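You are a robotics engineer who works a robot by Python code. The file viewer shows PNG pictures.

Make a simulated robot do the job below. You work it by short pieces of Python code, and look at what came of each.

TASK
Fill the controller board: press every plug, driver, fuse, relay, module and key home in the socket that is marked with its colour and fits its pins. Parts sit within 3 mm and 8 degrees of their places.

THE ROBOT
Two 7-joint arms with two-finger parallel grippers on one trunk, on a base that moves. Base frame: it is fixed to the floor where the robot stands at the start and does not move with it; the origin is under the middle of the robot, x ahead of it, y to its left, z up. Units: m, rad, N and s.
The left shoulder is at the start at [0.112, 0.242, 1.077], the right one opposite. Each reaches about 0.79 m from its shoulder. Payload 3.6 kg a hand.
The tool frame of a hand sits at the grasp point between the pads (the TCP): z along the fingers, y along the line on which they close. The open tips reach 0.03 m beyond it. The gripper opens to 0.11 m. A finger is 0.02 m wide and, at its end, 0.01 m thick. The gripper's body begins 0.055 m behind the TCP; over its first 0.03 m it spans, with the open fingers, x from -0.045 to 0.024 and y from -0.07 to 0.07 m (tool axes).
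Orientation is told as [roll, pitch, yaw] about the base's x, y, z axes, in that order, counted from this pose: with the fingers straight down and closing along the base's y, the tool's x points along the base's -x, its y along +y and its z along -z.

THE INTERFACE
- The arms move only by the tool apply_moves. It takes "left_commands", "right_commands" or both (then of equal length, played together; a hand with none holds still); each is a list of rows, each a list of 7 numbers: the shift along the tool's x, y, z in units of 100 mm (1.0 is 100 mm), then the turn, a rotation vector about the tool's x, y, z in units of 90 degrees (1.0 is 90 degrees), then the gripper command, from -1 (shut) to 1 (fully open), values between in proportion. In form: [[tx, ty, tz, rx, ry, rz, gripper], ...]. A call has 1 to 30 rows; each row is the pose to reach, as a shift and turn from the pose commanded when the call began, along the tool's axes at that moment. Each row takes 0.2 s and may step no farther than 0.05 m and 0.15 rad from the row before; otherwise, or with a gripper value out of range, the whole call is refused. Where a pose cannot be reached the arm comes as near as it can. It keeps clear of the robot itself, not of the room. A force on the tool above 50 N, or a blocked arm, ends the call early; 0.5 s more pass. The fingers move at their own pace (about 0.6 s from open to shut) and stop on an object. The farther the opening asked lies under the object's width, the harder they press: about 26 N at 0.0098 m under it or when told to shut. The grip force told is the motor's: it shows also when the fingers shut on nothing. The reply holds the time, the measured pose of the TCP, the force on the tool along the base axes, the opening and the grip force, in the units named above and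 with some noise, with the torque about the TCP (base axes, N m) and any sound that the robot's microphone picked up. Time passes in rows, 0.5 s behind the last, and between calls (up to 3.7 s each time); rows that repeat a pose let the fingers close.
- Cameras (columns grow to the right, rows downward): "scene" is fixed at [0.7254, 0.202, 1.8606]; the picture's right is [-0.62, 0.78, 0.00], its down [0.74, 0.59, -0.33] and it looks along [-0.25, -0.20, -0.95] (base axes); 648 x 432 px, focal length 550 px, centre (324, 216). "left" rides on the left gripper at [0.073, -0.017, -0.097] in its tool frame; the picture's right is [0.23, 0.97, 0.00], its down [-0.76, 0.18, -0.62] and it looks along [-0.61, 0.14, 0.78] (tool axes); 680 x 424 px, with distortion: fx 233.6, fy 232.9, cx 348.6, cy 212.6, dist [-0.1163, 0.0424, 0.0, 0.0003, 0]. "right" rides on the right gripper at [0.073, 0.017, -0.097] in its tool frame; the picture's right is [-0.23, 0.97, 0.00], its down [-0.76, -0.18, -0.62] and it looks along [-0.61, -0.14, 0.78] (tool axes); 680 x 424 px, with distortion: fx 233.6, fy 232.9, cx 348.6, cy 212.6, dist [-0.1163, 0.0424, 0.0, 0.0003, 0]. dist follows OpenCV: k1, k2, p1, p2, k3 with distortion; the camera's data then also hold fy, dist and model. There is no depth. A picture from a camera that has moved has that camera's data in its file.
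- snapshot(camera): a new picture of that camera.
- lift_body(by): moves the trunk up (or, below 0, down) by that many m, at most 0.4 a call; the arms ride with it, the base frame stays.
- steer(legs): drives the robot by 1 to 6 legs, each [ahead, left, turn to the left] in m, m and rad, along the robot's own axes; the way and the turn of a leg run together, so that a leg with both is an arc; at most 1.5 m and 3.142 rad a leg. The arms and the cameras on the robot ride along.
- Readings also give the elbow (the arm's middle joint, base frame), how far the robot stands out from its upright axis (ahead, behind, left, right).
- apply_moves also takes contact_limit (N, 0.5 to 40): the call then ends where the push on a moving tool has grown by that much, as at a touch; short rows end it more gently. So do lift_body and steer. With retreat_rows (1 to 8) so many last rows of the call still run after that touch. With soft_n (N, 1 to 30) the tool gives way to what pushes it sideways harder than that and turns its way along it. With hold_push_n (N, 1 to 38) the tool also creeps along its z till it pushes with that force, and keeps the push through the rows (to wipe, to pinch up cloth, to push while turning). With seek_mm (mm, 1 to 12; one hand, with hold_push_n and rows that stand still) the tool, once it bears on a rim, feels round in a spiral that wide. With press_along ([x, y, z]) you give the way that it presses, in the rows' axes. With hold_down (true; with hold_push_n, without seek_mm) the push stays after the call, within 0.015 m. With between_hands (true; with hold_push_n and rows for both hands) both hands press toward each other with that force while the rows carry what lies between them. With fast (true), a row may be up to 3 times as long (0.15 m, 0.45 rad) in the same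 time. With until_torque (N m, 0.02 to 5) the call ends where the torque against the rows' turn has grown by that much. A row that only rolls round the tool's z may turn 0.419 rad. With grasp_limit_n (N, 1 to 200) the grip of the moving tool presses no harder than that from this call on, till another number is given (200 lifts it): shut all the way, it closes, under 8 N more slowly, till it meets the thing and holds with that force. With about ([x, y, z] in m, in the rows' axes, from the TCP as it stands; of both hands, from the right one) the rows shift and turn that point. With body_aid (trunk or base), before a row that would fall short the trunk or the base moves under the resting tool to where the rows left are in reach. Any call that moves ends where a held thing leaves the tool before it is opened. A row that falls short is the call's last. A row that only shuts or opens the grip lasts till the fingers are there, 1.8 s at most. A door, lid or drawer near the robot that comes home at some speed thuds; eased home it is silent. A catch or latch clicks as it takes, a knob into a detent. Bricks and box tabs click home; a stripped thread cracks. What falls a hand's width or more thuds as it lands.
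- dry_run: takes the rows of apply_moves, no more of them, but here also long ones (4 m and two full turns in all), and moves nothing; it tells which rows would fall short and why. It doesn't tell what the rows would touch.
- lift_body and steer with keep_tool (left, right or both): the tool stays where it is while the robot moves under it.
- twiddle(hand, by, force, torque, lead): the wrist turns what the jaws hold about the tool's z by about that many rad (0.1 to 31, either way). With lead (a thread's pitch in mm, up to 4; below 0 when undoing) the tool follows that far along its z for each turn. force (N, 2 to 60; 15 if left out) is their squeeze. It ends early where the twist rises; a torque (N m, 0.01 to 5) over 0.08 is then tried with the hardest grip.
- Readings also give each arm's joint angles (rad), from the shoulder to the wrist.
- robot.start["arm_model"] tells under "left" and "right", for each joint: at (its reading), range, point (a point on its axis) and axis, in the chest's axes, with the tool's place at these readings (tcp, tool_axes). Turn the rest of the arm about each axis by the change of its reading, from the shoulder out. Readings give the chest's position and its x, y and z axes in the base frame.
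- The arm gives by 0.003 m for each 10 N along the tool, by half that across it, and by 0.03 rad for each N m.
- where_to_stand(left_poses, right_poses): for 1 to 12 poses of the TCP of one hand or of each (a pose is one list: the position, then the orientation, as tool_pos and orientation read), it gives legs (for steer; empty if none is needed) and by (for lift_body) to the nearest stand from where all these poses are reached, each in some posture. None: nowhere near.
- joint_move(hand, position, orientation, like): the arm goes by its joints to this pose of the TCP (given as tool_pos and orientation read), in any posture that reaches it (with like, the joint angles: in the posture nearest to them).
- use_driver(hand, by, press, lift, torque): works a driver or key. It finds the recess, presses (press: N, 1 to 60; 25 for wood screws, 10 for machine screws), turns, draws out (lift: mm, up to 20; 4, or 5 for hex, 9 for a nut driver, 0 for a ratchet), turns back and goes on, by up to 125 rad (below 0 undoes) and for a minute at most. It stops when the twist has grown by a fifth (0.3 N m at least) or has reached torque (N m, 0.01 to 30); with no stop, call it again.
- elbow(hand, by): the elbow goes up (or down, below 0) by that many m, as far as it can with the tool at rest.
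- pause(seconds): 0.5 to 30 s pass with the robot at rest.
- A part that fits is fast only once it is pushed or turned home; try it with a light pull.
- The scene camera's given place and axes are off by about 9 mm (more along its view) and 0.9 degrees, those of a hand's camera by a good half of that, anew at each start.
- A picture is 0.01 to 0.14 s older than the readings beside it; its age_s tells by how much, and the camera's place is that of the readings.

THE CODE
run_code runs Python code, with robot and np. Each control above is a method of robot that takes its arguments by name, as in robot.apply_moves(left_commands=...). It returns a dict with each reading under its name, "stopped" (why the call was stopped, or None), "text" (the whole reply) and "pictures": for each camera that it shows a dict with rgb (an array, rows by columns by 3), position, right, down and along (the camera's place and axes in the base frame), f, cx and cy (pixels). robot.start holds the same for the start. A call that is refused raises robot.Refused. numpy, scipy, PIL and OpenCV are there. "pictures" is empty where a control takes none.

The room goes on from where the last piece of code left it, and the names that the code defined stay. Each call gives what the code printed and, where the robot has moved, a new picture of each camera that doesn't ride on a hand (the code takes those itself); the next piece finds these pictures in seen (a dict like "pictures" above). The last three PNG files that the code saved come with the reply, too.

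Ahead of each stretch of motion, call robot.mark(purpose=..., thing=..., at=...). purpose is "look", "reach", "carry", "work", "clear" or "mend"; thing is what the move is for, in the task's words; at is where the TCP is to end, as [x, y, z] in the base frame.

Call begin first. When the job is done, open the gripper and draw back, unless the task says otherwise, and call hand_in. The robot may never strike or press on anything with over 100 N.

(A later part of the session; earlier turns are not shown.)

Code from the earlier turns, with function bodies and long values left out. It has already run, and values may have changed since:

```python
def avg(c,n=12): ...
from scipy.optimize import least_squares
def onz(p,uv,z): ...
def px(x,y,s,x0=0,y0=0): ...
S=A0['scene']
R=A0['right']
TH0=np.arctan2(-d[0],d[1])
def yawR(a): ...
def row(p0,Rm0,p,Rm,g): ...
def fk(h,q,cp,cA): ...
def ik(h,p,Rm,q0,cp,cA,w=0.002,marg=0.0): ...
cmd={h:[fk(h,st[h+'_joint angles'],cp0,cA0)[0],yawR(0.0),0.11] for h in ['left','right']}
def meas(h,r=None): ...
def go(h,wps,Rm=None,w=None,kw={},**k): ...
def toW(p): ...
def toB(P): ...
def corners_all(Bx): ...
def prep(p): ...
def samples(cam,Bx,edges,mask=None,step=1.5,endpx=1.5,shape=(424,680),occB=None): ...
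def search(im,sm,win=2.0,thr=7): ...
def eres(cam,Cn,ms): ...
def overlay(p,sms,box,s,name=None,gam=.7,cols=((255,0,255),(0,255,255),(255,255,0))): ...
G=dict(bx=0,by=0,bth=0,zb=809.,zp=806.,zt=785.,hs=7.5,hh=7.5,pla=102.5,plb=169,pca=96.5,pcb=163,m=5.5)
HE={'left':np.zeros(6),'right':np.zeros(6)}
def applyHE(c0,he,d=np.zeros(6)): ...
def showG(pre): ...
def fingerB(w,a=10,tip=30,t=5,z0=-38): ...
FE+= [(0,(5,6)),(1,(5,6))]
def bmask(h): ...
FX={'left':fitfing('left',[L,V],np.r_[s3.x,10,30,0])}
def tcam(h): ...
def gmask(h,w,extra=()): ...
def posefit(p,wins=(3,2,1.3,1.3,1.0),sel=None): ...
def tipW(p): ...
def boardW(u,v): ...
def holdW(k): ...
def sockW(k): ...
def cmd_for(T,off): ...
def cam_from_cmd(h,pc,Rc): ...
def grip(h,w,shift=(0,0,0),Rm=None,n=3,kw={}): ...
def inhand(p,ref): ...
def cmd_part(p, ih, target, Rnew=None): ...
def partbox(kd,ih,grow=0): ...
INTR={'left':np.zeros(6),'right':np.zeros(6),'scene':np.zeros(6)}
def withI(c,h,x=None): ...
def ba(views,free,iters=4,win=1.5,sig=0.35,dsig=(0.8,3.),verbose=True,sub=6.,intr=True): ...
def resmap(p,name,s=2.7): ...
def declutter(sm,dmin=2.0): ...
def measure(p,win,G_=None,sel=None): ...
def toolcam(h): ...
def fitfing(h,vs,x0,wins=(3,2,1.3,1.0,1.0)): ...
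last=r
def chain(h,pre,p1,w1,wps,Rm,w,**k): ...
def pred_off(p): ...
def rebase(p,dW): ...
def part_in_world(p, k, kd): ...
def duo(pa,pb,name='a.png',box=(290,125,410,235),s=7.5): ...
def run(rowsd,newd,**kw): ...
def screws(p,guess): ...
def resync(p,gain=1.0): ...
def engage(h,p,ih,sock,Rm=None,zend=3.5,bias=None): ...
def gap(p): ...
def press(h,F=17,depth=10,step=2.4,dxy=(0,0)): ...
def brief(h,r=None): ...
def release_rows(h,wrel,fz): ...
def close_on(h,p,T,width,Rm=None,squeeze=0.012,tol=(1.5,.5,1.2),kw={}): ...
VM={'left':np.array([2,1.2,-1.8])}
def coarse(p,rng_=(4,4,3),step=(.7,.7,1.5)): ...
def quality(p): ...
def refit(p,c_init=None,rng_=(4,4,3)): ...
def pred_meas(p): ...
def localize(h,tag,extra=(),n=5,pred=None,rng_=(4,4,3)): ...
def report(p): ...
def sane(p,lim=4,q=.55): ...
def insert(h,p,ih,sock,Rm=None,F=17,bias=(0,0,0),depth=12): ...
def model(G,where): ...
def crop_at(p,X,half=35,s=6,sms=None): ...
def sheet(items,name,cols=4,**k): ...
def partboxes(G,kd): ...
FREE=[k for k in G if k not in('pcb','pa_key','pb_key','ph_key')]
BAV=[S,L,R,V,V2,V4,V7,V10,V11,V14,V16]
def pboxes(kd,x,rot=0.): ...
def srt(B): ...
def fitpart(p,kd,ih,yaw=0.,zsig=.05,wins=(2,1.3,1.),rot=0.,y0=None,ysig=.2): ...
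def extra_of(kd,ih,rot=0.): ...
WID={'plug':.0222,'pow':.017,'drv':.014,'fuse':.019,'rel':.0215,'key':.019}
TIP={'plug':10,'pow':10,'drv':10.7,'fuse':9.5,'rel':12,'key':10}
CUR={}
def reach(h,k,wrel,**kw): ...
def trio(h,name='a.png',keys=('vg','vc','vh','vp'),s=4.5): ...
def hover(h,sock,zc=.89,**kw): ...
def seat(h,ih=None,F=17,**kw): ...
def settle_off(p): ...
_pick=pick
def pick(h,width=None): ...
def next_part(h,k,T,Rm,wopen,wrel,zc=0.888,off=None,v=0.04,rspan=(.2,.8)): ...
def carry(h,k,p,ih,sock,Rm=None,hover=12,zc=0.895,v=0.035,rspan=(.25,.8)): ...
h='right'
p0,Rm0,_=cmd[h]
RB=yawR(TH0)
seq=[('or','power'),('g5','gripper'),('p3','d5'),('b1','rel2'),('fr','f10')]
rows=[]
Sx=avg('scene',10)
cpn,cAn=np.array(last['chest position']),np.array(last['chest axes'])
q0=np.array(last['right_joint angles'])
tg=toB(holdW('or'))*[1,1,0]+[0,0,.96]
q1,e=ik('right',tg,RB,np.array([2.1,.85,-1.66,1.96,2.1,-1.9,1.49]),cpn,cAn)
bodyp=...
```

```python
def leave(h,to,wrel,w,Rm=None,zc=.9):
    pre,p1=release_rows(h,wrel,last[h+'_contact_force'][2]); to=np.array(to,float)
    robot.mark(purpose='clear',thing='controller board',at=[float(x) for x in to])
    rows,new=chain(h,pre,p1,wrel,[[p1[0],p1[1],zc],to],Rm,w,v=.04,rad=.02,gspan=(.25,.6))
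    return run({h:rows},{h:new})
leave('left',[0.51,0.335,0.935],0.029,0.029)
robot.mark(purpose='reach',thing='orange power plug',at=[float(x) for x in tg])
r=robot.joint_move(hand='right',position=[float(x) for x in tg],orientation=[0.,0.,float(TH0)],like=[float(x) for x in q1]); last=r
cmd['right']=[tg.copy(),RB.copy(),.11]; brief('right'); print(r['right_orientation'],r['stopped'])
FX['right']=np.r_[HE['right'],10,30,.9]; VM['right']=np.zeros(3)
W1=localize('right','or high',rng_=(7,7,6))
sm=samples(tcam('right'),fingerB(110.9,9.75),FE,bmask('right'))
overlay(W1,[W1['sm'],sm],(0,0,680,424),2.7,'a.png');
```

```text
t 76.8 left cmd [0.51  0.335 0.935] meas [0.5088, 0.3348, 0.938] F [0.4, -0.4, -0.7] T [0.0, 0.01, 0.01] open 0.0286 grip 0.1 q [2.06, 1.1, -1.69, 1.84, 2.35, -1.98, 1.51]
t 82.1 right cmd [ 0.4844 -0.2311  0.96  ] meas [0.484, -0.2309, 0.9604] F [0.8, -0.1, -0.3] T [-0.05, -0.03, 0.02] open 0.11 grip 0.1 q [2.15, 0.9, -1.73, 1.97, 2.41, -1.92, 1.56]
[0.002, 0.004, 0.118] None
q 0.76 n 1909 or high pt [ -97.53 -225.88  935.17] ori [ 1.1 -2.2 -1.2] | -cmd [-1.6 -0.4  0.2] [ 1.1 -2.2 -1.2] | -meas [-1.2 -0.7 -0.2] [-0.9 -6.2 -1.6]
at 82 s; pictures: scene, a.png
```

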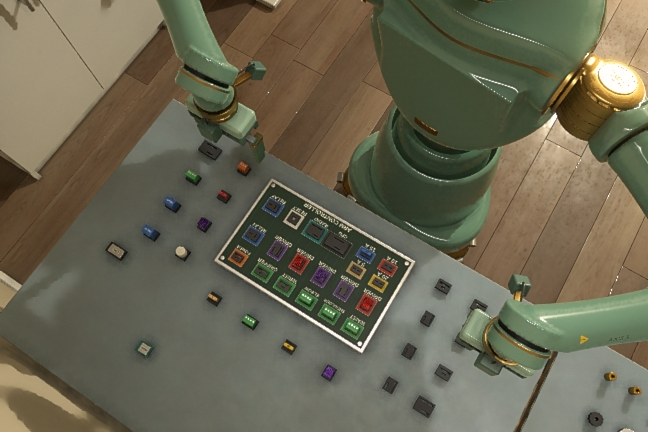

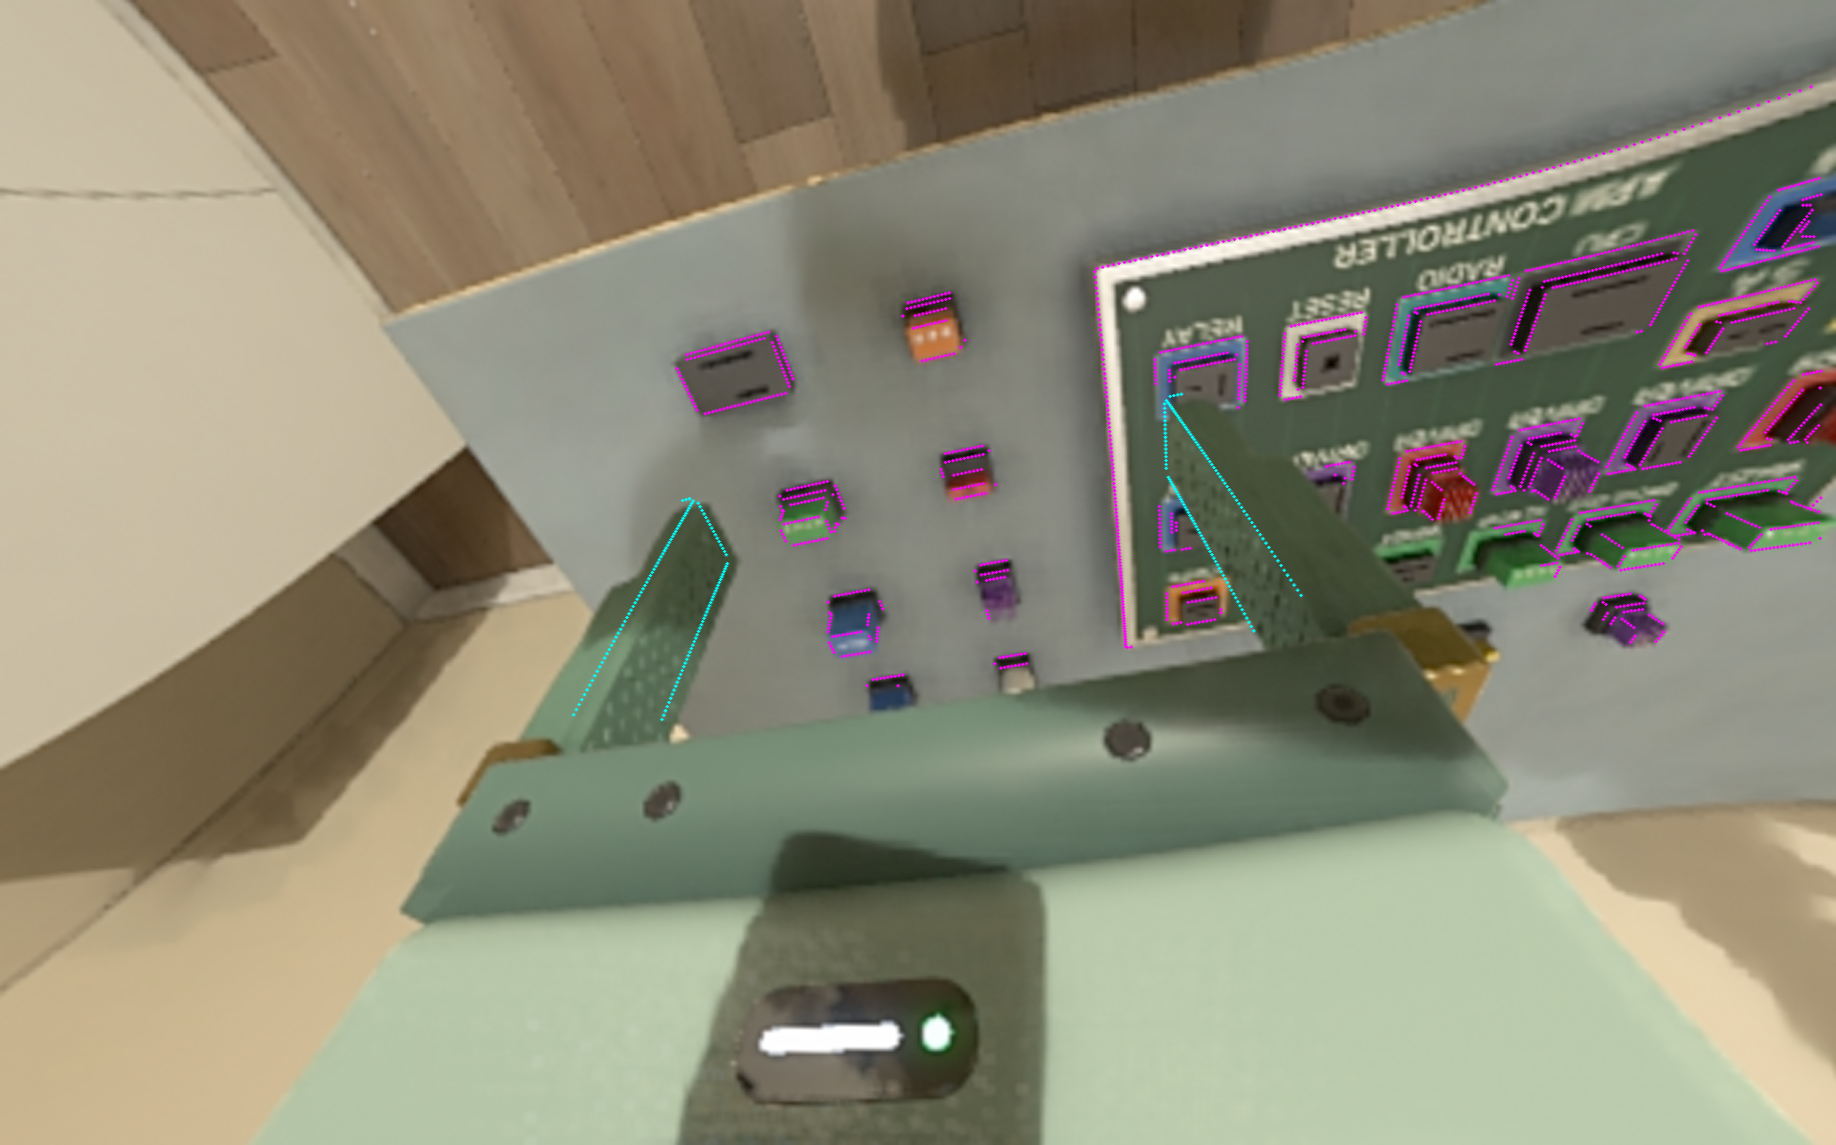

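```python
def fitfing(h,vs,x0,wins=(3,2,1.3,1.0,1.0),ref=(9.75,30,.89)):
    x=np.array(x0,float)
    for win in wins:
        c=applyHE(toolcam(h),x[:6]); M=[]
        for p in vs:
            w=p['read'][h+'_opening']*1000
            sm=samples(c,fingerB(w+x[8],x[6],x[7]),FE,bmask(h)); p['fsm']=sm; M.append(search(prep(p),sm,win,9))
        def f(x):
            c=applyHE(toolcam(h),x[:6]); r=np.concatenate([eres(c,corners_all(fingerB(p['read'][h+'_opening']*1000+x[8],x[6],x[7])),m) for p,m in zip(vs,M)])
            r=r/.35; r=np.sign(r)*np.sqrt(np.log1p(r*r))/2
            return np.r_[r,x[:3]/4,(x[3:6]-HE[h][3:])/.7,(x[6:]-ref)/[.1,.05,.15]]
        s_=least_squares(f,x); x=s_.x
    print(x,s_.cost); return x
W1['dsig']=(2,3)
BAV.append(W1); cov=ba(BAV,FREE,3,1.3); print(HE['right'])
FX['right']=fitfing('right',[R,W1],np.r_[HE['right']+[-2,0,-2,0,0,0],9.75,30,.89],(4,3,2,1.3,1,1))
report(W1); report(R)
overlay(W1,[W1['fsm']],(190,130,520,300),5,'a.png')
VM['right']=tipW(W1)-toW(meas('right')[0]-[0,0,.025])
pg=cmd_for(holdW('or')+[0,0,11.5],W1['off'])
robot.mark(purpose='reach',thing='orange power plug',at=[float(x) for x in pg])
go('right',[pg+[0,0,.03],pg],RB,0.031,v=.035,gspan=(0,.6))
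W2=localize('right','or grasp'); print(tipW(W2)-holdW('or')); CUR['right']=dict(k='or',kd='pow',vg=W2)
FX['right']=fitfing('right',[R,W1,W2],FX['right'],(2,1.3,1,1)); report(W2); print(tipW(W2)-holdW('or'))
overlay(W2,[W2['sm'],W2['fsm']],(200,110,550,300),5,'b.png');
```

```text
[0.121, 0.277, 0.207, 0.252, 0.25, 0.229, 0.247, 0.258, 0.218, 0.245, 0.217, 0.24] step 0.113
[ 3.1483  0.7534 -1.9672 -1.2285  0.9308  2.4578]
[ 1.1652 -0.1724 -4.705  -1.4831  1.0934  2.5261  9.6452 30.0006  0.9015] 13.10977809310418
or high pt [ -94.48 -224.38  933.55] ori [ 0.7 -0.3 -0.6] | -cmd [ 1.4  1.1 -1.4] [ 0.7 -0.3 -0.6] | -meas [ 1.9  0.8 -1.8] [-1.3 -4.3 -1. ]
start pt [-165.36  -90.2  1080.92] ori [  -0.4    0.5 -117.5] | -cmd [ 3.2  1.3 -1.5] [-0.4  0.5  0.2] | -meas [ 1.5  1.8 -2. ] [-0.6 -1.5  0.2]
t 84.2 right cmd [ 0.4831 -0.232   0.8435] meas [0.4824, -0.2317, 0.8454] F [0.7, 0.1, 0.0] T [0.01, 0.01, 0.0] open 0.0317 grip 0.0 q [1.86, 0.92, -1.75, 2.0, 2.05, -1.7, 1.49]
q 0.73 n 1430 or grasp pt [ -96.39 -226.06  817.64] ori [ 0.2  0.3 -1.5] | -cmd [ 0.9  0.2 -0.9] [ 0.2  0.3 -1.5] | -meas [ 1.7 -0.3 -2.8] [-2.8 -4.7 -1.9]
[-0.5586 -0.8762 12.053 ]
[ 1.2517 -0.1426 -4.8741 -1.532   0.7818  2.6926  9.6462 30.0006  1.0235] 21.11435165692011
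or grasp pt [ -96.33 -226.12  817.48] ori [ 0.3  0.3 -1.2] | -cmd [ 0.9  0.1 -1. ] [ 0.3  0.3 -1.2] | -meas [ 1.7 -0.4 -2.9] [-2.7 -4.7 -1.5]
[-0.4945 -0.936  11.898 ]
at 84 s; pictures: scene, a.png, b.png
```

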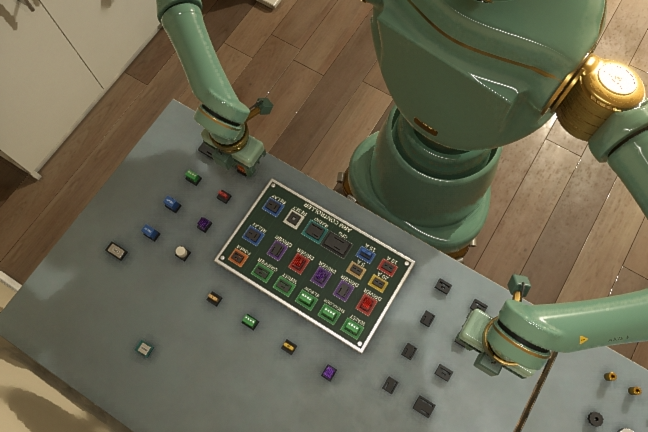

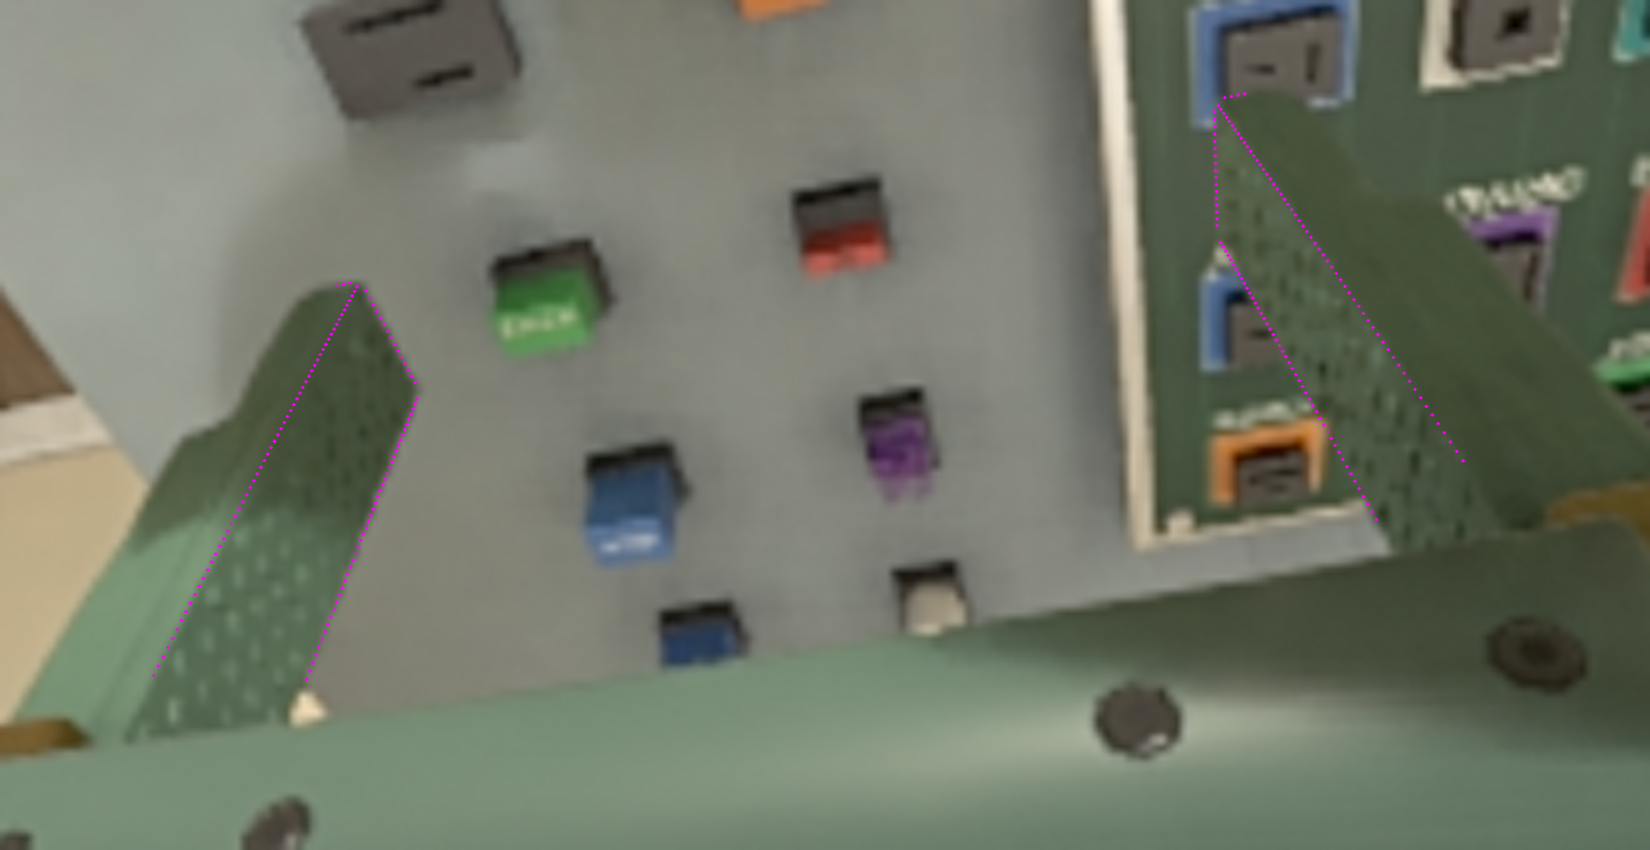

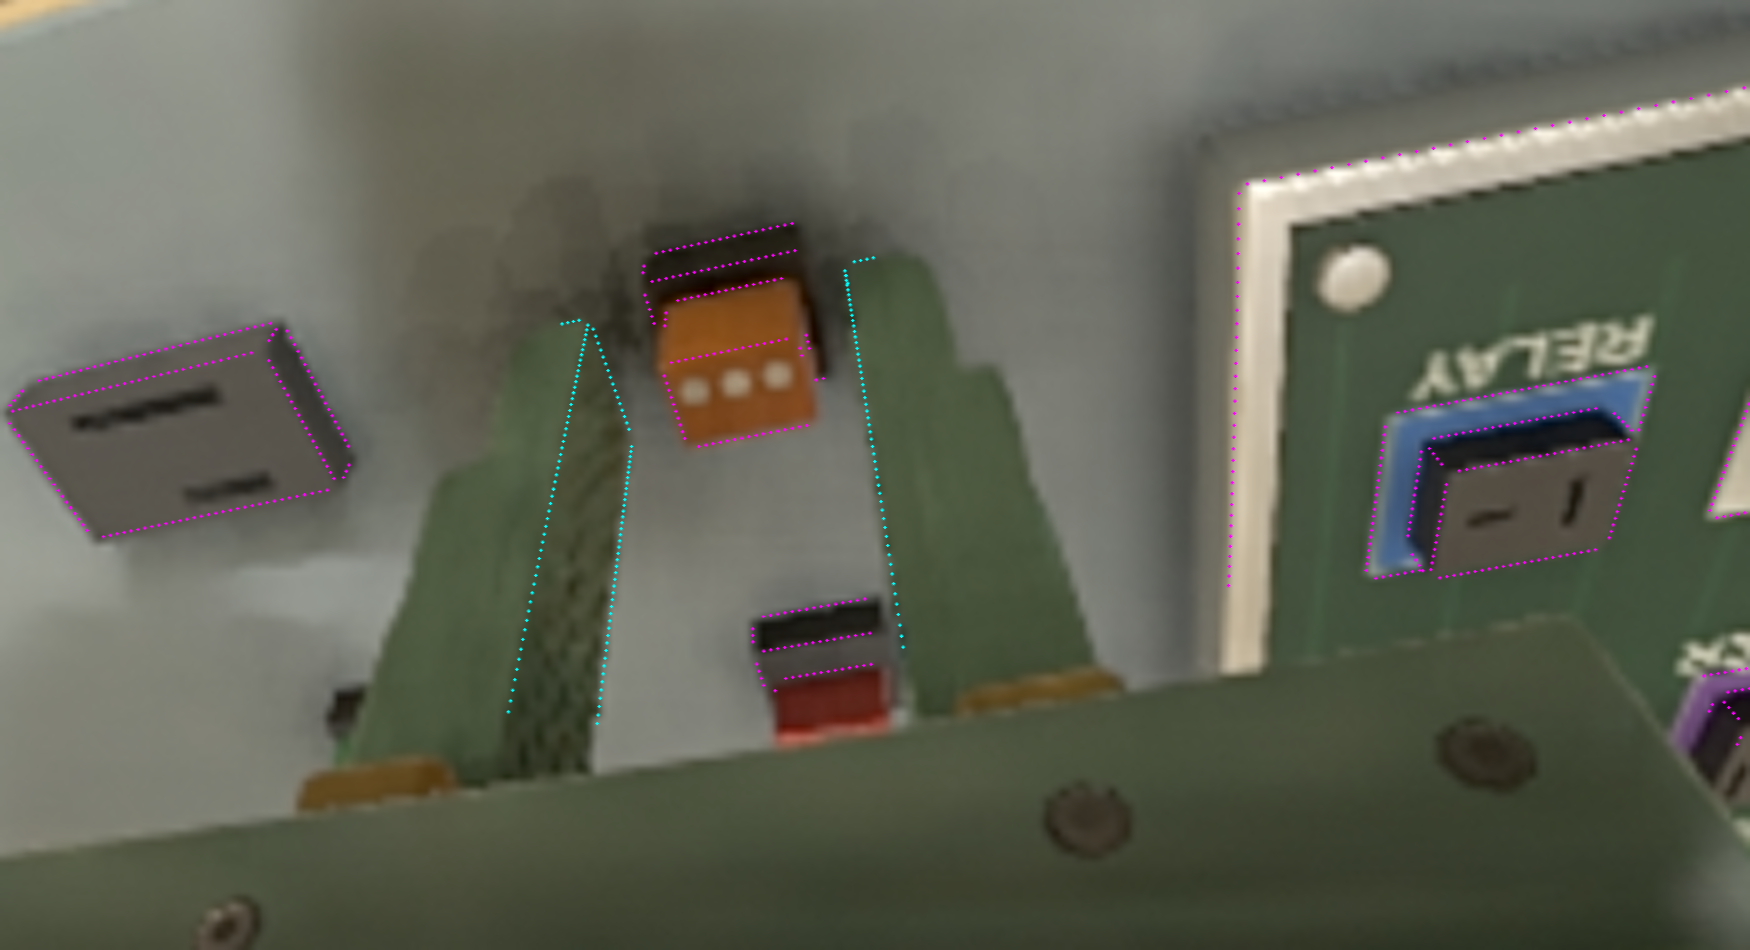

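```python
W2['dsig']=(2,3); BAV.append(W2); cov=ba(BAV,FREE,3,1.2); report(W2); showG(('pa_p','pb_p','ph_p')); print(G['hu_or'],G['hv_or'])
VM['right']=np.array([1.8,.5,-2.2]); TIP['pow']=10; WID['pow']=.0172
pick('right'); hover('right','power',zc=.895); trio('right',s=6)
```

```text
[0.124, 0.272, 0.204, 0.252, 0.249, 0.229, 0.247, 0.257, 0.215, 0.239, 0.217, 0.23, 0.257] step 0.232
or grasp pt [ -96.27 -225.84  817.79] ori [ 0.7  0.1 -0.7] | -cmd [ 1.   0.4 -0.7] [ 0.7  0.1 -0.7] | -meas [ 1.8 -0.1 -2.6] [-2.3 -4.9 -1.1]
{'pa_plug': 6.14, 'pb_plug': 11.09, 'ph_plug': 16.16, 'pa_pow': 6.34, 'pb_pow': 8.65, 'ph_pow': 15.49}
-90.0647314522343 -228.8664112997995
or grasp pt [ -96.27 -225.84  817.79] ori [ 0.7  0.1 -0.7] | -cmd [ 1.   0.4 -0.7] [ 0.3  0.  -0.4] | -meas [ 1.8 -0.1 -2.6] [-2.3 -4.9 -1.1]
shift [ 0.55  0.82 -2.19]
t 85.3 right cmd [ 0.4836 -0.2312  0.8413] meas [0.4846, -0.2318, 0.8428] F [-0.3, 0.6, 0.2] T [-0.01, 0.03, 0.0] open 0.0164 grip 26.3 q [1.86, 0.91, -1.75, 2.0, 2.04, -1.7, 1.49]
q 0.76 n 1405 or closed pt [ -95.7  -224.27  815.15] ori [ 0.5  1.4 -1.1] | -cmd [ 1.   1.1 -1.2] [ 0.2  1.4 -0.8] | -meas [ 0.2  1.8 -2.7] [-2.5 -3.6 -1.5]
   holder in hand [ 0.   -0.75 34.55] part [-0.15  0.05 34.55 -2.93]
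t 87.9 right cmd [ 0.6318 -0.1135  0.8724] meas [0.6317, -0.1133, 0.8724] F [0.1, 0.3, -0.4] T [0.0, 0.02, 0.01] open 0.0164 grip 26.0 q [1.86, 0.3, -1.68, 1.15, 2.2, -1.8, 1.29]
q 0.77 n 2903 or hover pt [  66.63 -124.31  846.2 ] ori [-3.9 -3.5 -0.7] | -cmd [ 2.3  1.6 -1.2] [-3.9 -3.5 -1.1] | -meas [ 2.4  1.5 -1.2] [-1.9 -2.5 -1. ]
   part [-0.15  0.   34.55 -1.82] part - socket [ 0.19 -0.23 12.03]
at 88 s; pictures: scene, a.png
```

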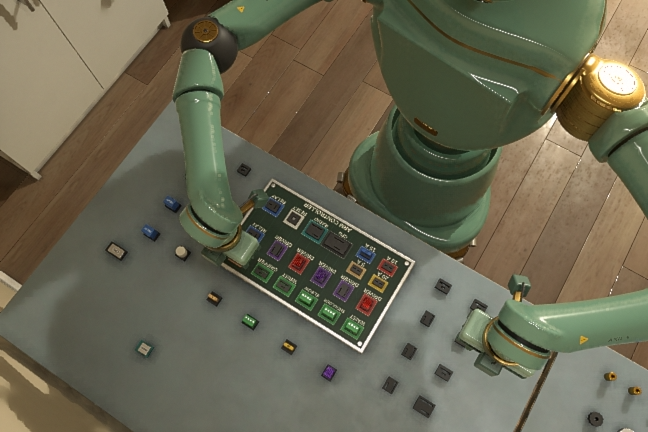

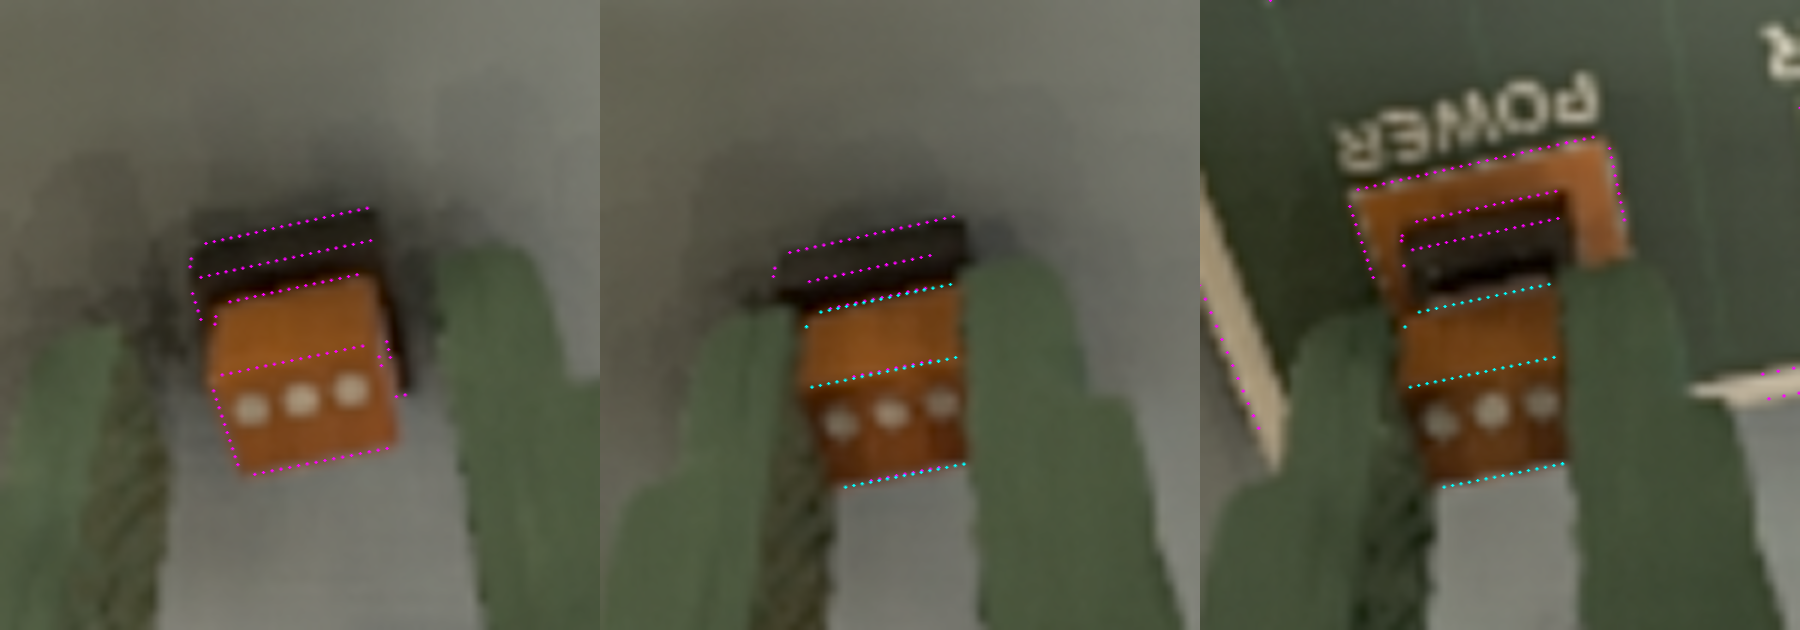

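```python
C=CUR['right']
def blobs(p,guess):
    q=dict(rgb=np.dstack([p['rgb'][...,2],p['rgb'][...,1]*0,p['rgb'][...,2]])); return screws(q,guess)
g0=[px(252,410,6,297,120),px(301,400,6,297,120),px(350,390,6,297,120)]
g1_=[px(241,424,6,297,120),px(291,412,6,297,120),px(341,402,6,297,120)]
top=G['ph_pow']+.3
print('free in holder',(onz(C['vg']['c'],blobs(C['vg'],g0),holdW('or')[2]+top)-holdW('or')).mean(0))
for k in('vc','vh'): print(k,'in tool',onz(tcam('right'),blobs(C[k],g1_),C['ih'][2]-top).mean(0))
print(C['ih'],C['fit'],C['fit2'])
```

```text
free in holder [-1.7399 -0.1644 15.7895]
vc in tool [ 1.4514 -0.2738 18.7609]
vh in tool [ 1.5741 -0.2031 18.7609]
[ 0.0268  0.     34.5504] [-0.1484  0.0458 34.5527] [-0.1549  0.     34.553 ]
at 88 s; pictures: none, as the robot has not moved
```

```python
C['ih']=np.array([-.1,-.05,34.55])
ok=seat('right'); trio('right','b.png')
if ok:
    reach('right','g5',0.028,zc=.885); pick('right'); hover('right','gripper',zc=.895); trio('right',s=6)
```

```text
or hover pt [  66.63 -124.31  846.2 ] ori [-3.9 -3.5 -0.7] | -cmd [ 2.3  1.7 -1.2] [-1.6 -1.4 -0.4] | -meas [ 2.4  1.5 -1.2] [-1.9 -2.5 -1. ]
t 90.9 right cmd [ 0.6316 -0.1133  0.8464] meas [0.6319, -0.1133, 0.8611] F [-2.5, -0.6, 2.2] T [-0.03, 0.06, -0.02] open 0.0164 grip 26.0 q [1.84, 0.3, -1.68, 1.14, 2.17, -1.78, 1.28]
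    ['heard: snap', 'stopped in row 12 (right hand): the force on the tool changed by as much as was asked; the commanded pose now ']
q 0.76 n 2811 or pressed pt [  66.64 -124.35  834.13] ori [-3.1 -1.9 -1.2] | -cmd [ 2.6  1.4 -1.2] [-3.1 -1.9 -1.6] | -meas [ 2.2  1.5 -2. ] [-2.1 -2.9 -0.6]
   part - socket [ 0.31 -0.31 -0.04]
   part [-0.21 -0.02 34.55 -2.54] snap True
t 93.6 right cmd [ 0.5639 -0.2985  0.8406] meas [0.5624, -0.2994, 0.8423] F [-0.7, 0.5, 0.1] T [0.0, 0.0, -0.01] open 0.0355 grip 0.1 q [1.79, 0.9, -1.66, 1.61, 2.09, -1.76, 1.14]
q 0.73 n 1301 g5 grasp pt [ -25.31 -302.54  815.82] ori [-0.7  3.3 -1.7] | -cmd [-0.4 -0.8  0.2] [-0.7  3.3 -2.1] | -meas [ 1.3 -0.2 -1.5] [-3.7 -2.7 -1. ]
   tips - holder [ 0.21  0.47 10.22]
g5 grasp pt [ -25.31 -302.54  815.82] ori [-0.7  3.3 -1.7] | -cmd [-0.4 -0.8  0.2] [-0.3  1.6 -1. ] | -meas [ 1.3 -0.2 -1.5] [-3.7 -2.7 -1. ]
shift [-0.21 -0.47 -0.52]
t 94.2 right cmd [ 0.5639 -0.2985  0.8406] meas [0.5607, -0.2997, 0.8422] F [0.0, -0.2, 1.0] T [-0.04, 0.03, 0.0] open 0.0215 grip 26.2 q [1.79, 0.9, -1.66, 1.62, 2.09, -1.76, 1.15]
q 0.74 n 1273 g5 closed pt [ -26.06 -302.15  815.62] ori [-0.2  3.8 -1. ] | -cmd [-1.1 -0.4  0. ] [ 0.2  2.2 -0.4] | -meas [ 2.3  0.3 -1.6] [-4.2 -4.2 -2.3]
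   holder in hand [-0.57 -0.86 35.02] part [ 0.24 -0.03 35.03 -1.12]
t 97.3 right cmd [ 0.6276 -0.057   0.8716] meas [0.6256, -0.0588, 0.8745] F [-0.6, 0.1, -0.8] T [0.0, 0.02, 0.03] open 0.0215 grip 26.1 q [1.85, 0.18, -1.66, 1.08, 2.2, -1.81, 1.35]
q 0.79 n 3213 g5 hover pt [ 66.29 -69.71 847.37] ori [ 3.  -2.4  2.5] | -cmd [-0.5 -0.4  0.8] [ 3.  -2.4  2.1] | -meas [ 1.8  1.1 -2.1] [-2.  -3.4  1.1]
   part [ 0.27 -0.02 35.03 -0.45] part - socket [ 0.04 -1.6  12.73]
at 97 s; pictures: scene, b.png, a.png
```

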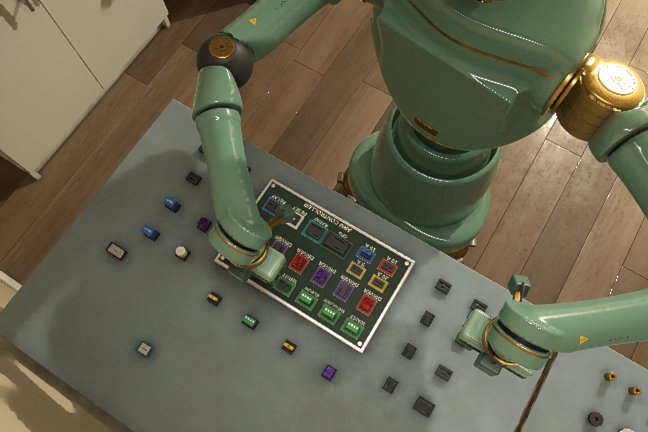

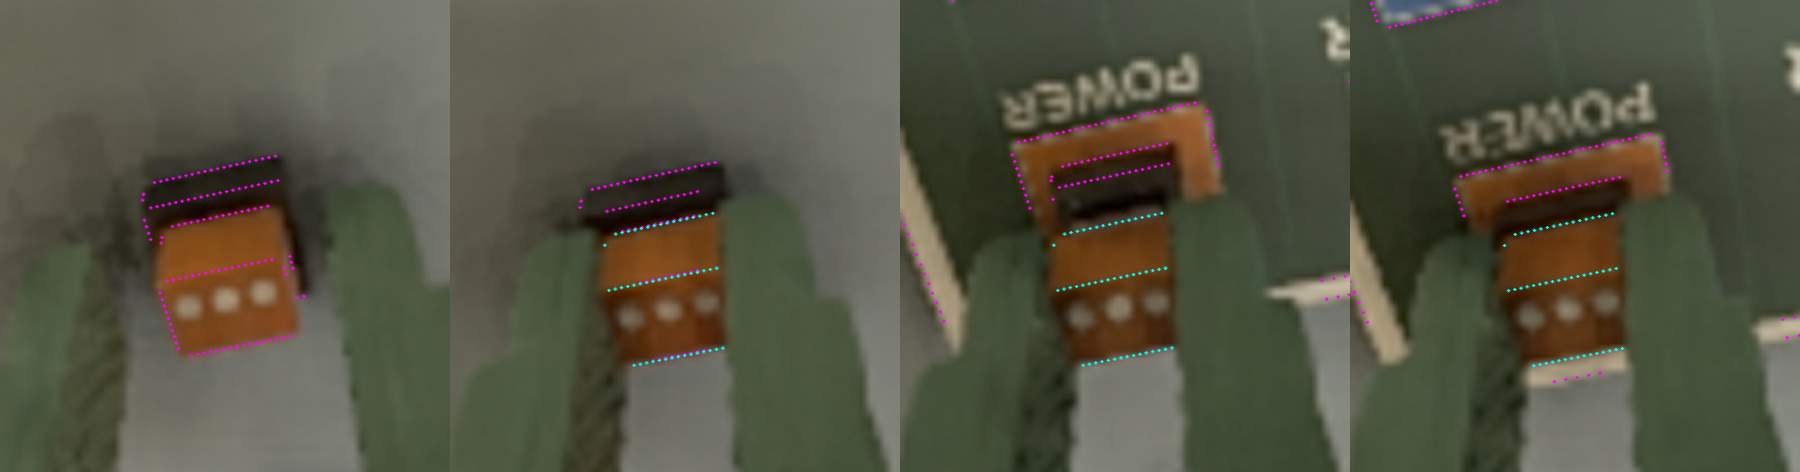

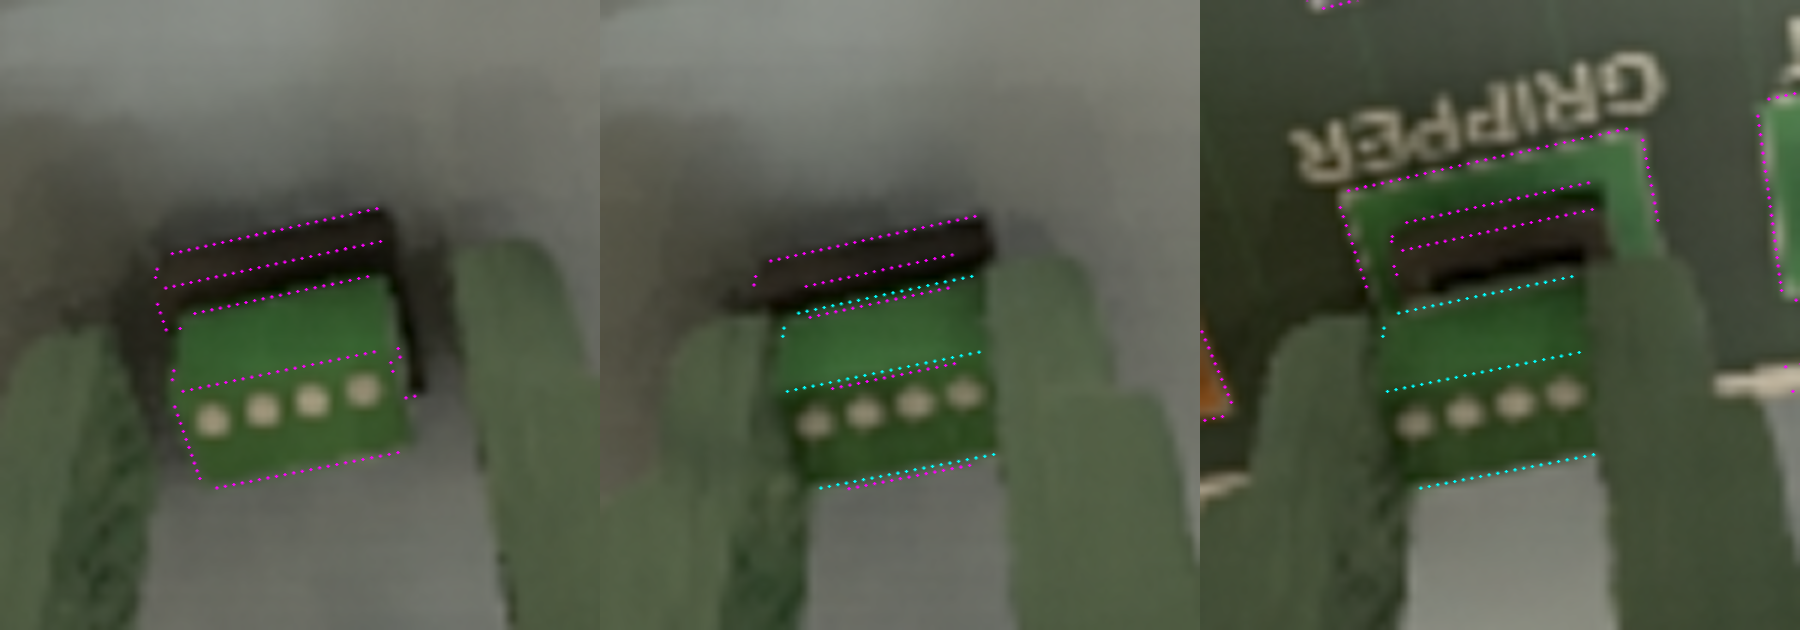

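```python
def addBA(vs,iters=3):
    for p in vs: p['dsig']=(8,6); BAV.append(p)
    ba(BAV,FREE,iters,1.2,verbose=False)
def redo(h):
    C=CUR[h]; k,kd=C['k'],C['kd']
    for key in('vc','vh'):
        if key in C: refit(C[key],None,(1,1,1.5))
    ih0=inhand(C['vc'],holdW(k)); C['fit']=fitpart(C['vc'],kd,ih0,y0=0)[:3]; print('holder',ih0.round(2),'part',C['fit'].round(2),end=' ')
    if 'vh' in C: C['fit2']=fitpart(C['vh'],kd,C['fit'],y0=0)[:3]; print(C['fit2'].round(2))
    C['ih']=np.array([(C['fit'][0]+C.get('fit2',C['fit'])[0])/2,0,ih0[2]])
C=CUR['right']; addBA([C['vg'],C['vh']]); print(INTR['right'],HE['right'])
FX['right']=fitfing('right',[R,W1,W2,C['vg']],FX['right'],(1.3,1))
redo('right')
def pick(h,width=None):
    p=_pick(h,width); C=CUR[h]
    if C['kd'] in('drv','key'): C['ih'][0]+=np.clip(.6*(C['fit'][0]-C['ih'][0]),-.4,.4)
    else: C['ih'][0]=C['fit'][0]
    return p
ok=seat('right'); trio('right','b.png')
if ok:
    reach('right','p3',0.032,zc=.885); pick('right'); hover('right','d5',zc=.895); trio('right',s=6)
```

```text
[ 0.4862 -0.2901 -0.3593 -0.3211 -0.0863  0.0354] [ 3.2078  0.8791 -2.4769 -1.4629  1.3779  2.3682]
[ 1.3012  0.0189 -5.1026 -1.7961  1.0155  2.8     9.6434 30.0006  1.0717] 31.29147449097256
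q 0.80 n 1392 g5 closed pt [ -25.97 -302.22  815.35] ori [ 0.1  4.6 -0.5] | -cmd [-1.  -0.5 -0.2] [0.5 3.  0.1] | -meas [ 2.4  0.2 -1.8] [-3.9 -3.4 -1.9]
q 0.81 n 3270 g5 hover pt [ 66.33 -69.71 847.05] ori [ 2.9 -2.1  2.7] | -cmd [-0.5 -0.4  0.4] [ 2.9 -2.1  2.3] | -meas [ 1.8  1.1 -2.4] [-2.1 -3.1  1.4]
holder [-0.41 -0.72 34.77] part [ 0.21 -0.15 34.77] [ 0.24 -0.07 34.78]
g5 hover pt [ 66.33 -69.71 847.05] ori [ 2.9 -2.1  2.7] | -cmd [-0.5 -0.4  0.4] [ 1.2 -0.8  0.9] | -meas [ 1.8  1.1 -2.4] [-2.1 -3.1  1.4]
t 100.3 right cmd [ 0.6278 -0.0551  0.8456] meas [0.6255, -0.0572, 0.8612] F [-1.8, -1.6, 2.9] T [0.0, 0.06, -0.01] open 0.0215 grip 26.2 q [1.83, 0.16, -1.66, 1.07, 2.17, -1.8, 1.34]
    ['heard: snap', 'stopped in row 13 (right hand): the force on the tool changed by as much as was asked; the commanded pose now ']
q 0.80 n 3226 g5 pressed pt [ 66.7  -67.71 834.32] ori [-0.2 -2.   4.5] | -cmd [-0.5 -0.2  0.4] [-0.2 -2.   3.9] | -meas [ 2.1  1.5 -1.9] [-3.2 -2.   0.2]
   part - socket [ 0.03  0.21 -0.07]
   part [ 0.09 -0.09 34.77 -0.42] snap True
t 102.9 right cmd [ 0.6238 -0.2122  0.8432] meas [0.621, -0.213, 0.8466] F [0.3, 0.2, 0.3] T [0.0, 0.0, -0.02] open 0.0289 grip 0.1 q [1.78, 0.57, -1.62, 1.31, 2.11, -1.78, 1.18]
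q 0.75 n 1933 p3 grasp pt [  42.93 -222.97  818.32] ori [-0.5 -1.4  3.5] | -cmd [-1.9  0.1  0.1] [-0.5 -1.4  2.8] | -meas [ 1.1  0.5 -3.3] [-3.5 -2.4 -0.9]
   tips - holder [-1.72  1.15 12.74]
p3 grasp pt [  42.93 -222.97  818.32] ori [-0.5 -1.4  3.5] | -cmd [-1.9  0.1  0.1] [-0.3 -0.7  1.4] | -meas [ 1.1  0.5 -3.3] [-3.5 -2.4 -0.9]
shift [ 1.72 -1.15 -0.44]
t 104.0 right cmd [ 0.6257 -0.2131  0.8427] meas [0.6228, -0.2139, 0.8453] F [0.1, 0.5, 0.3] T [0.03, -0.02, -0.01] open 0.0129 grip 25.8 q [1.78, 0.57, -1.62, 1.3, 2.11, -1.79, 1.17]
q 0.74 n 1848 p3 closed pt [  45.25 -224.82  818.06] ori [ 0.2 -0.4  3. ] | -cmd [-1.3 -0.6  0.3] [0.5 0.3 1. ] | -meas [ 1.7 -0.3 -2.2] [-2.7 -1.4  0.6]
   holder in hand [ 0.59  0.7  37.48] part [ 0.85  0.01 37.48  1.48]
t 106.4 right cmd [ 0.5779 -0.0618  0.8738] meas [0.5766, -0.0637, 0.8756] F [-0.2, 0.0, -0.4] T [0.01, 0.0, 0.02] open 0.0129 grip 26.1 q [1.87, 0.3, -1.67, 1.4, 2.19, -1.8, 1.53]
q 0.79 n 3693 p3 hover pt [ 16.95 -68.42 849.58] ori [ 0.8 -0.2  4. ] | -cmd [ 0.1 -0.1  0.8] [ 0.8 -0.2  3.4] | -meas [ 1.7  1.6 -1. ] [-2.1 -1.2 -0.4]
   part [ 1.13  0.   37.48 -0.86] part - socket [ 1.62 -0.53 12.48]
at 106 s; pictures: scene, b.png, a.png
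```

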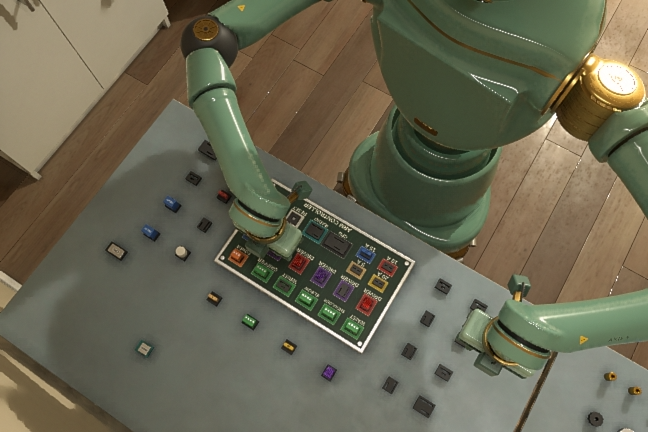

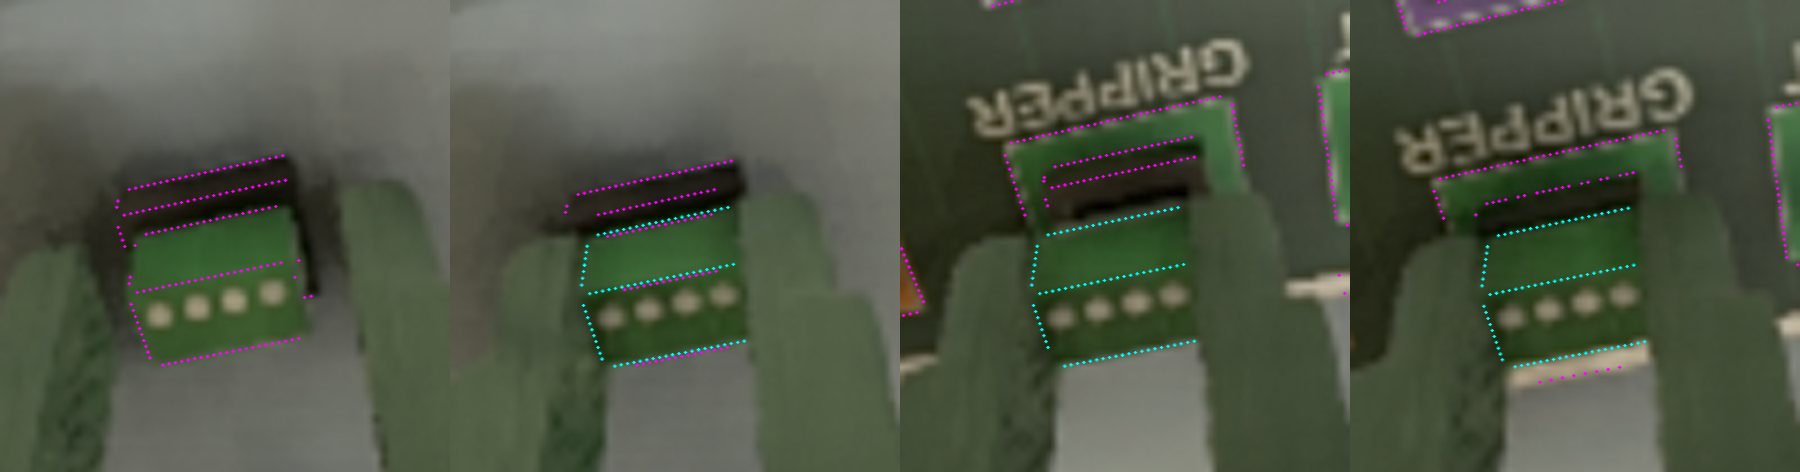

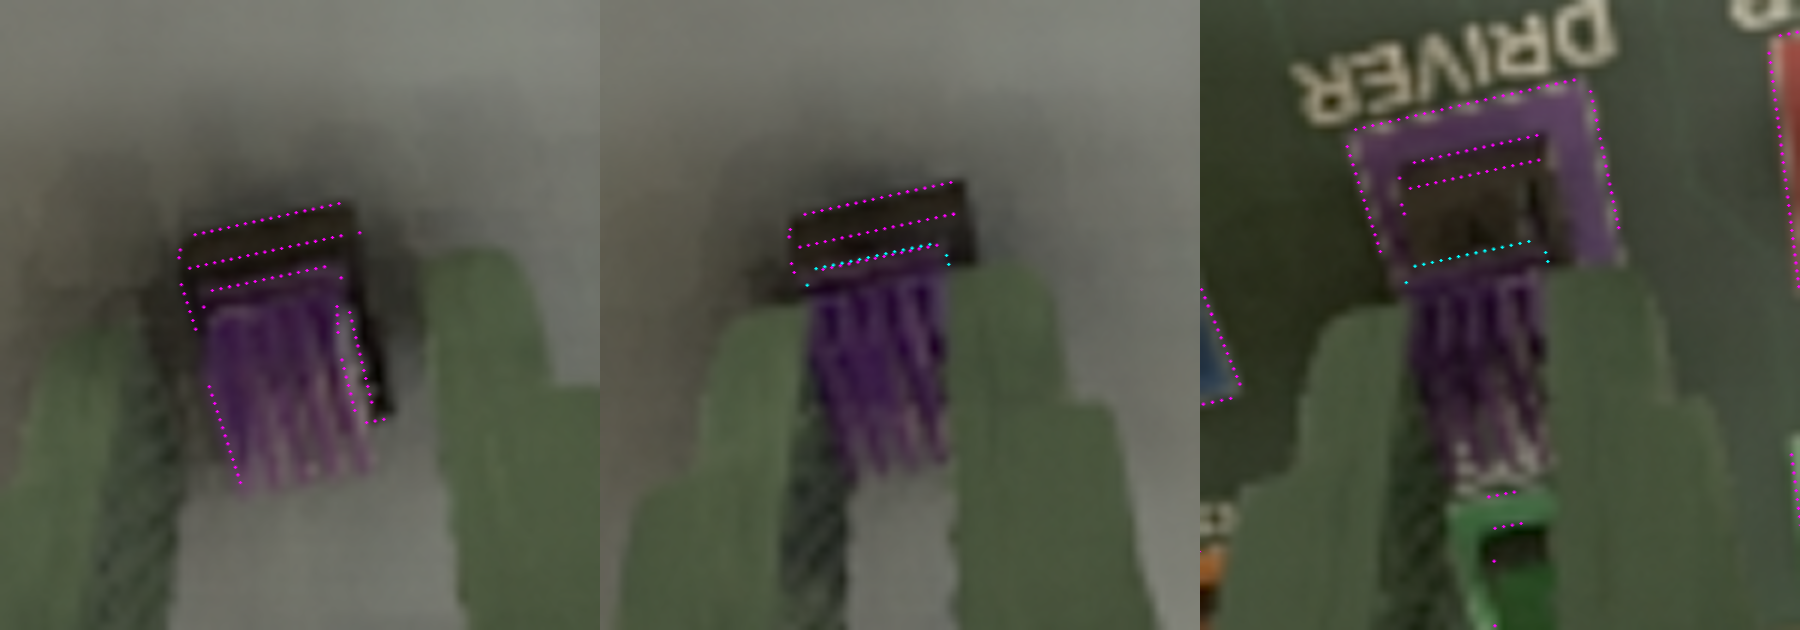

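```python
ok=seat('right'); trio('right','b.png')
if ok:
    reach('right','fr',0.026,zc=.885); pick('right'); hover('right','f10',zc=.893); trio('right',s=6)
```

```text
p3 hover pt [ 16.95 -68.42 849.58] ori [ 0.8 -0.2  4. ] | -cmd [ 0.1 -0.1  0.8] [ 0.3 -0.1  1.3] | -meas [ 1.7  1.6 -1. ] [-2.1 -1.2 -0.4]
t 109.5 right cmd [ 0.5763 -0.0615  0.8478] meas [0.5749, -0.0632, 0.8629] F [-2.1, -2.3, 1.7] T [-0.05, 0.02, 0.0] open 0.0129 grip 26.1 q [1.85, 0.3, -1.68, 1.4, 2.16, -1.77, 1.54]
    ['heard: snap', 'stopped in row 13 (right hand): the force on the tool changed by as much as was asked; the commanded pose now ']
q 0.78 n 3677 p3 pressed pt [ 14.97 -67.89 836.49] ori [-2.4 -3.2 -5.8] | -cmd [-0.3 -0.1  0.2] [-2.5 -3.2 -6.4] | -meas [ 1.3  1.5 -1.4] [-0.5 -3.2 -0.1]
   part - socket [-0.33 -0.03 -0.61]
   part [ 0.96  0.02 37.48 -0.29] snap True
t 111.9 right cmd [ 0.5544 -0.2221  0.8402] meas [0.5517, -0.2222, 0.8406] F [1.3, -0.5, -0.8] T [0.0, 0.0, -0.01] open 0.032 grip 0.1 q [1.8, 0.76, -1.67, 1.68, 2.08, -1.75, 1.36]
q 0.77 n 2081 fr grasp pt [ -26.31 -224.47  814.4 ] ori [-0.8  4.1 -3.1] | -cmd [-1.   0.3 -0.8] [-0.8  4.1 -3.7] | -meas [ 1.9  0.  -1.2] [-1.8 -2.9  2.6]
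   tips - holder [-0.75  1.37  8.83]
fr grasp pt [ -26.31 -224.47  814.4 ] ori [-0.8  4.1 -3.1] | -cmd [-1.   0.3 -0.8] [-0.4  2.1 -1.9] | -meas [ 1.9  0.  -1.2] [-1.8 -2.9  2.6]
shift [ 0.75 -1.37  0.47]
t 112.9 right cmd [ 0.5553 -0.2234  0.8406] meas [0.5543, -0.2247, 0.8417] F [0.0, 0.3, 0.3] T [0.01, -0.03, 0.01] open 0.0181 grip 25.7 q [1.8, 0.76, -1.67, 1.68, 2.08, -1.75, 1.35]
q 0.79 n 2090 fr closed pt [ -25.23 -225.75  815.17] ori [-0.8  5.  -2.8] | -cmd [-0.6  0.4 -0.5] [-0.4  2.9 -1.6] | -meas [ 0.7  1.5 -1.5] [-1.9 -2.   2.9]
   holder in hand [ 0.28 -0.09 34.6 ] part [ 0.44  0.05 34.6   2.13]
t 117.0 right cmd [0.4724 0.1229 0.8717] meas [0.4718, 0.1238, 0.8733] F [0.1, 0.5, 0.1] T [0.0, 0.01, -0.03] open 0.0181 grip 26.0 q [1.92, -0.17, -1.72, 1.32, 2.23, -1.72, 1.88]
q 0.81 n 2297 fr hover pt [-65.88 129.6  846.34] ori [ 1.  -1.4 -2.8] | -cmd [ 0.4  2.1 -0.4] [ 1.  -1.4 -3.4] | -meas [ 0.9  1.1 -2. ] [-2.  -1.4 -1.1]
   part [ 0.45 -0.02 34.6   3.72] part - socket [ 1.39 -0.78 12.12]
at 117 s; pictures: scene, b.png, a.png
```

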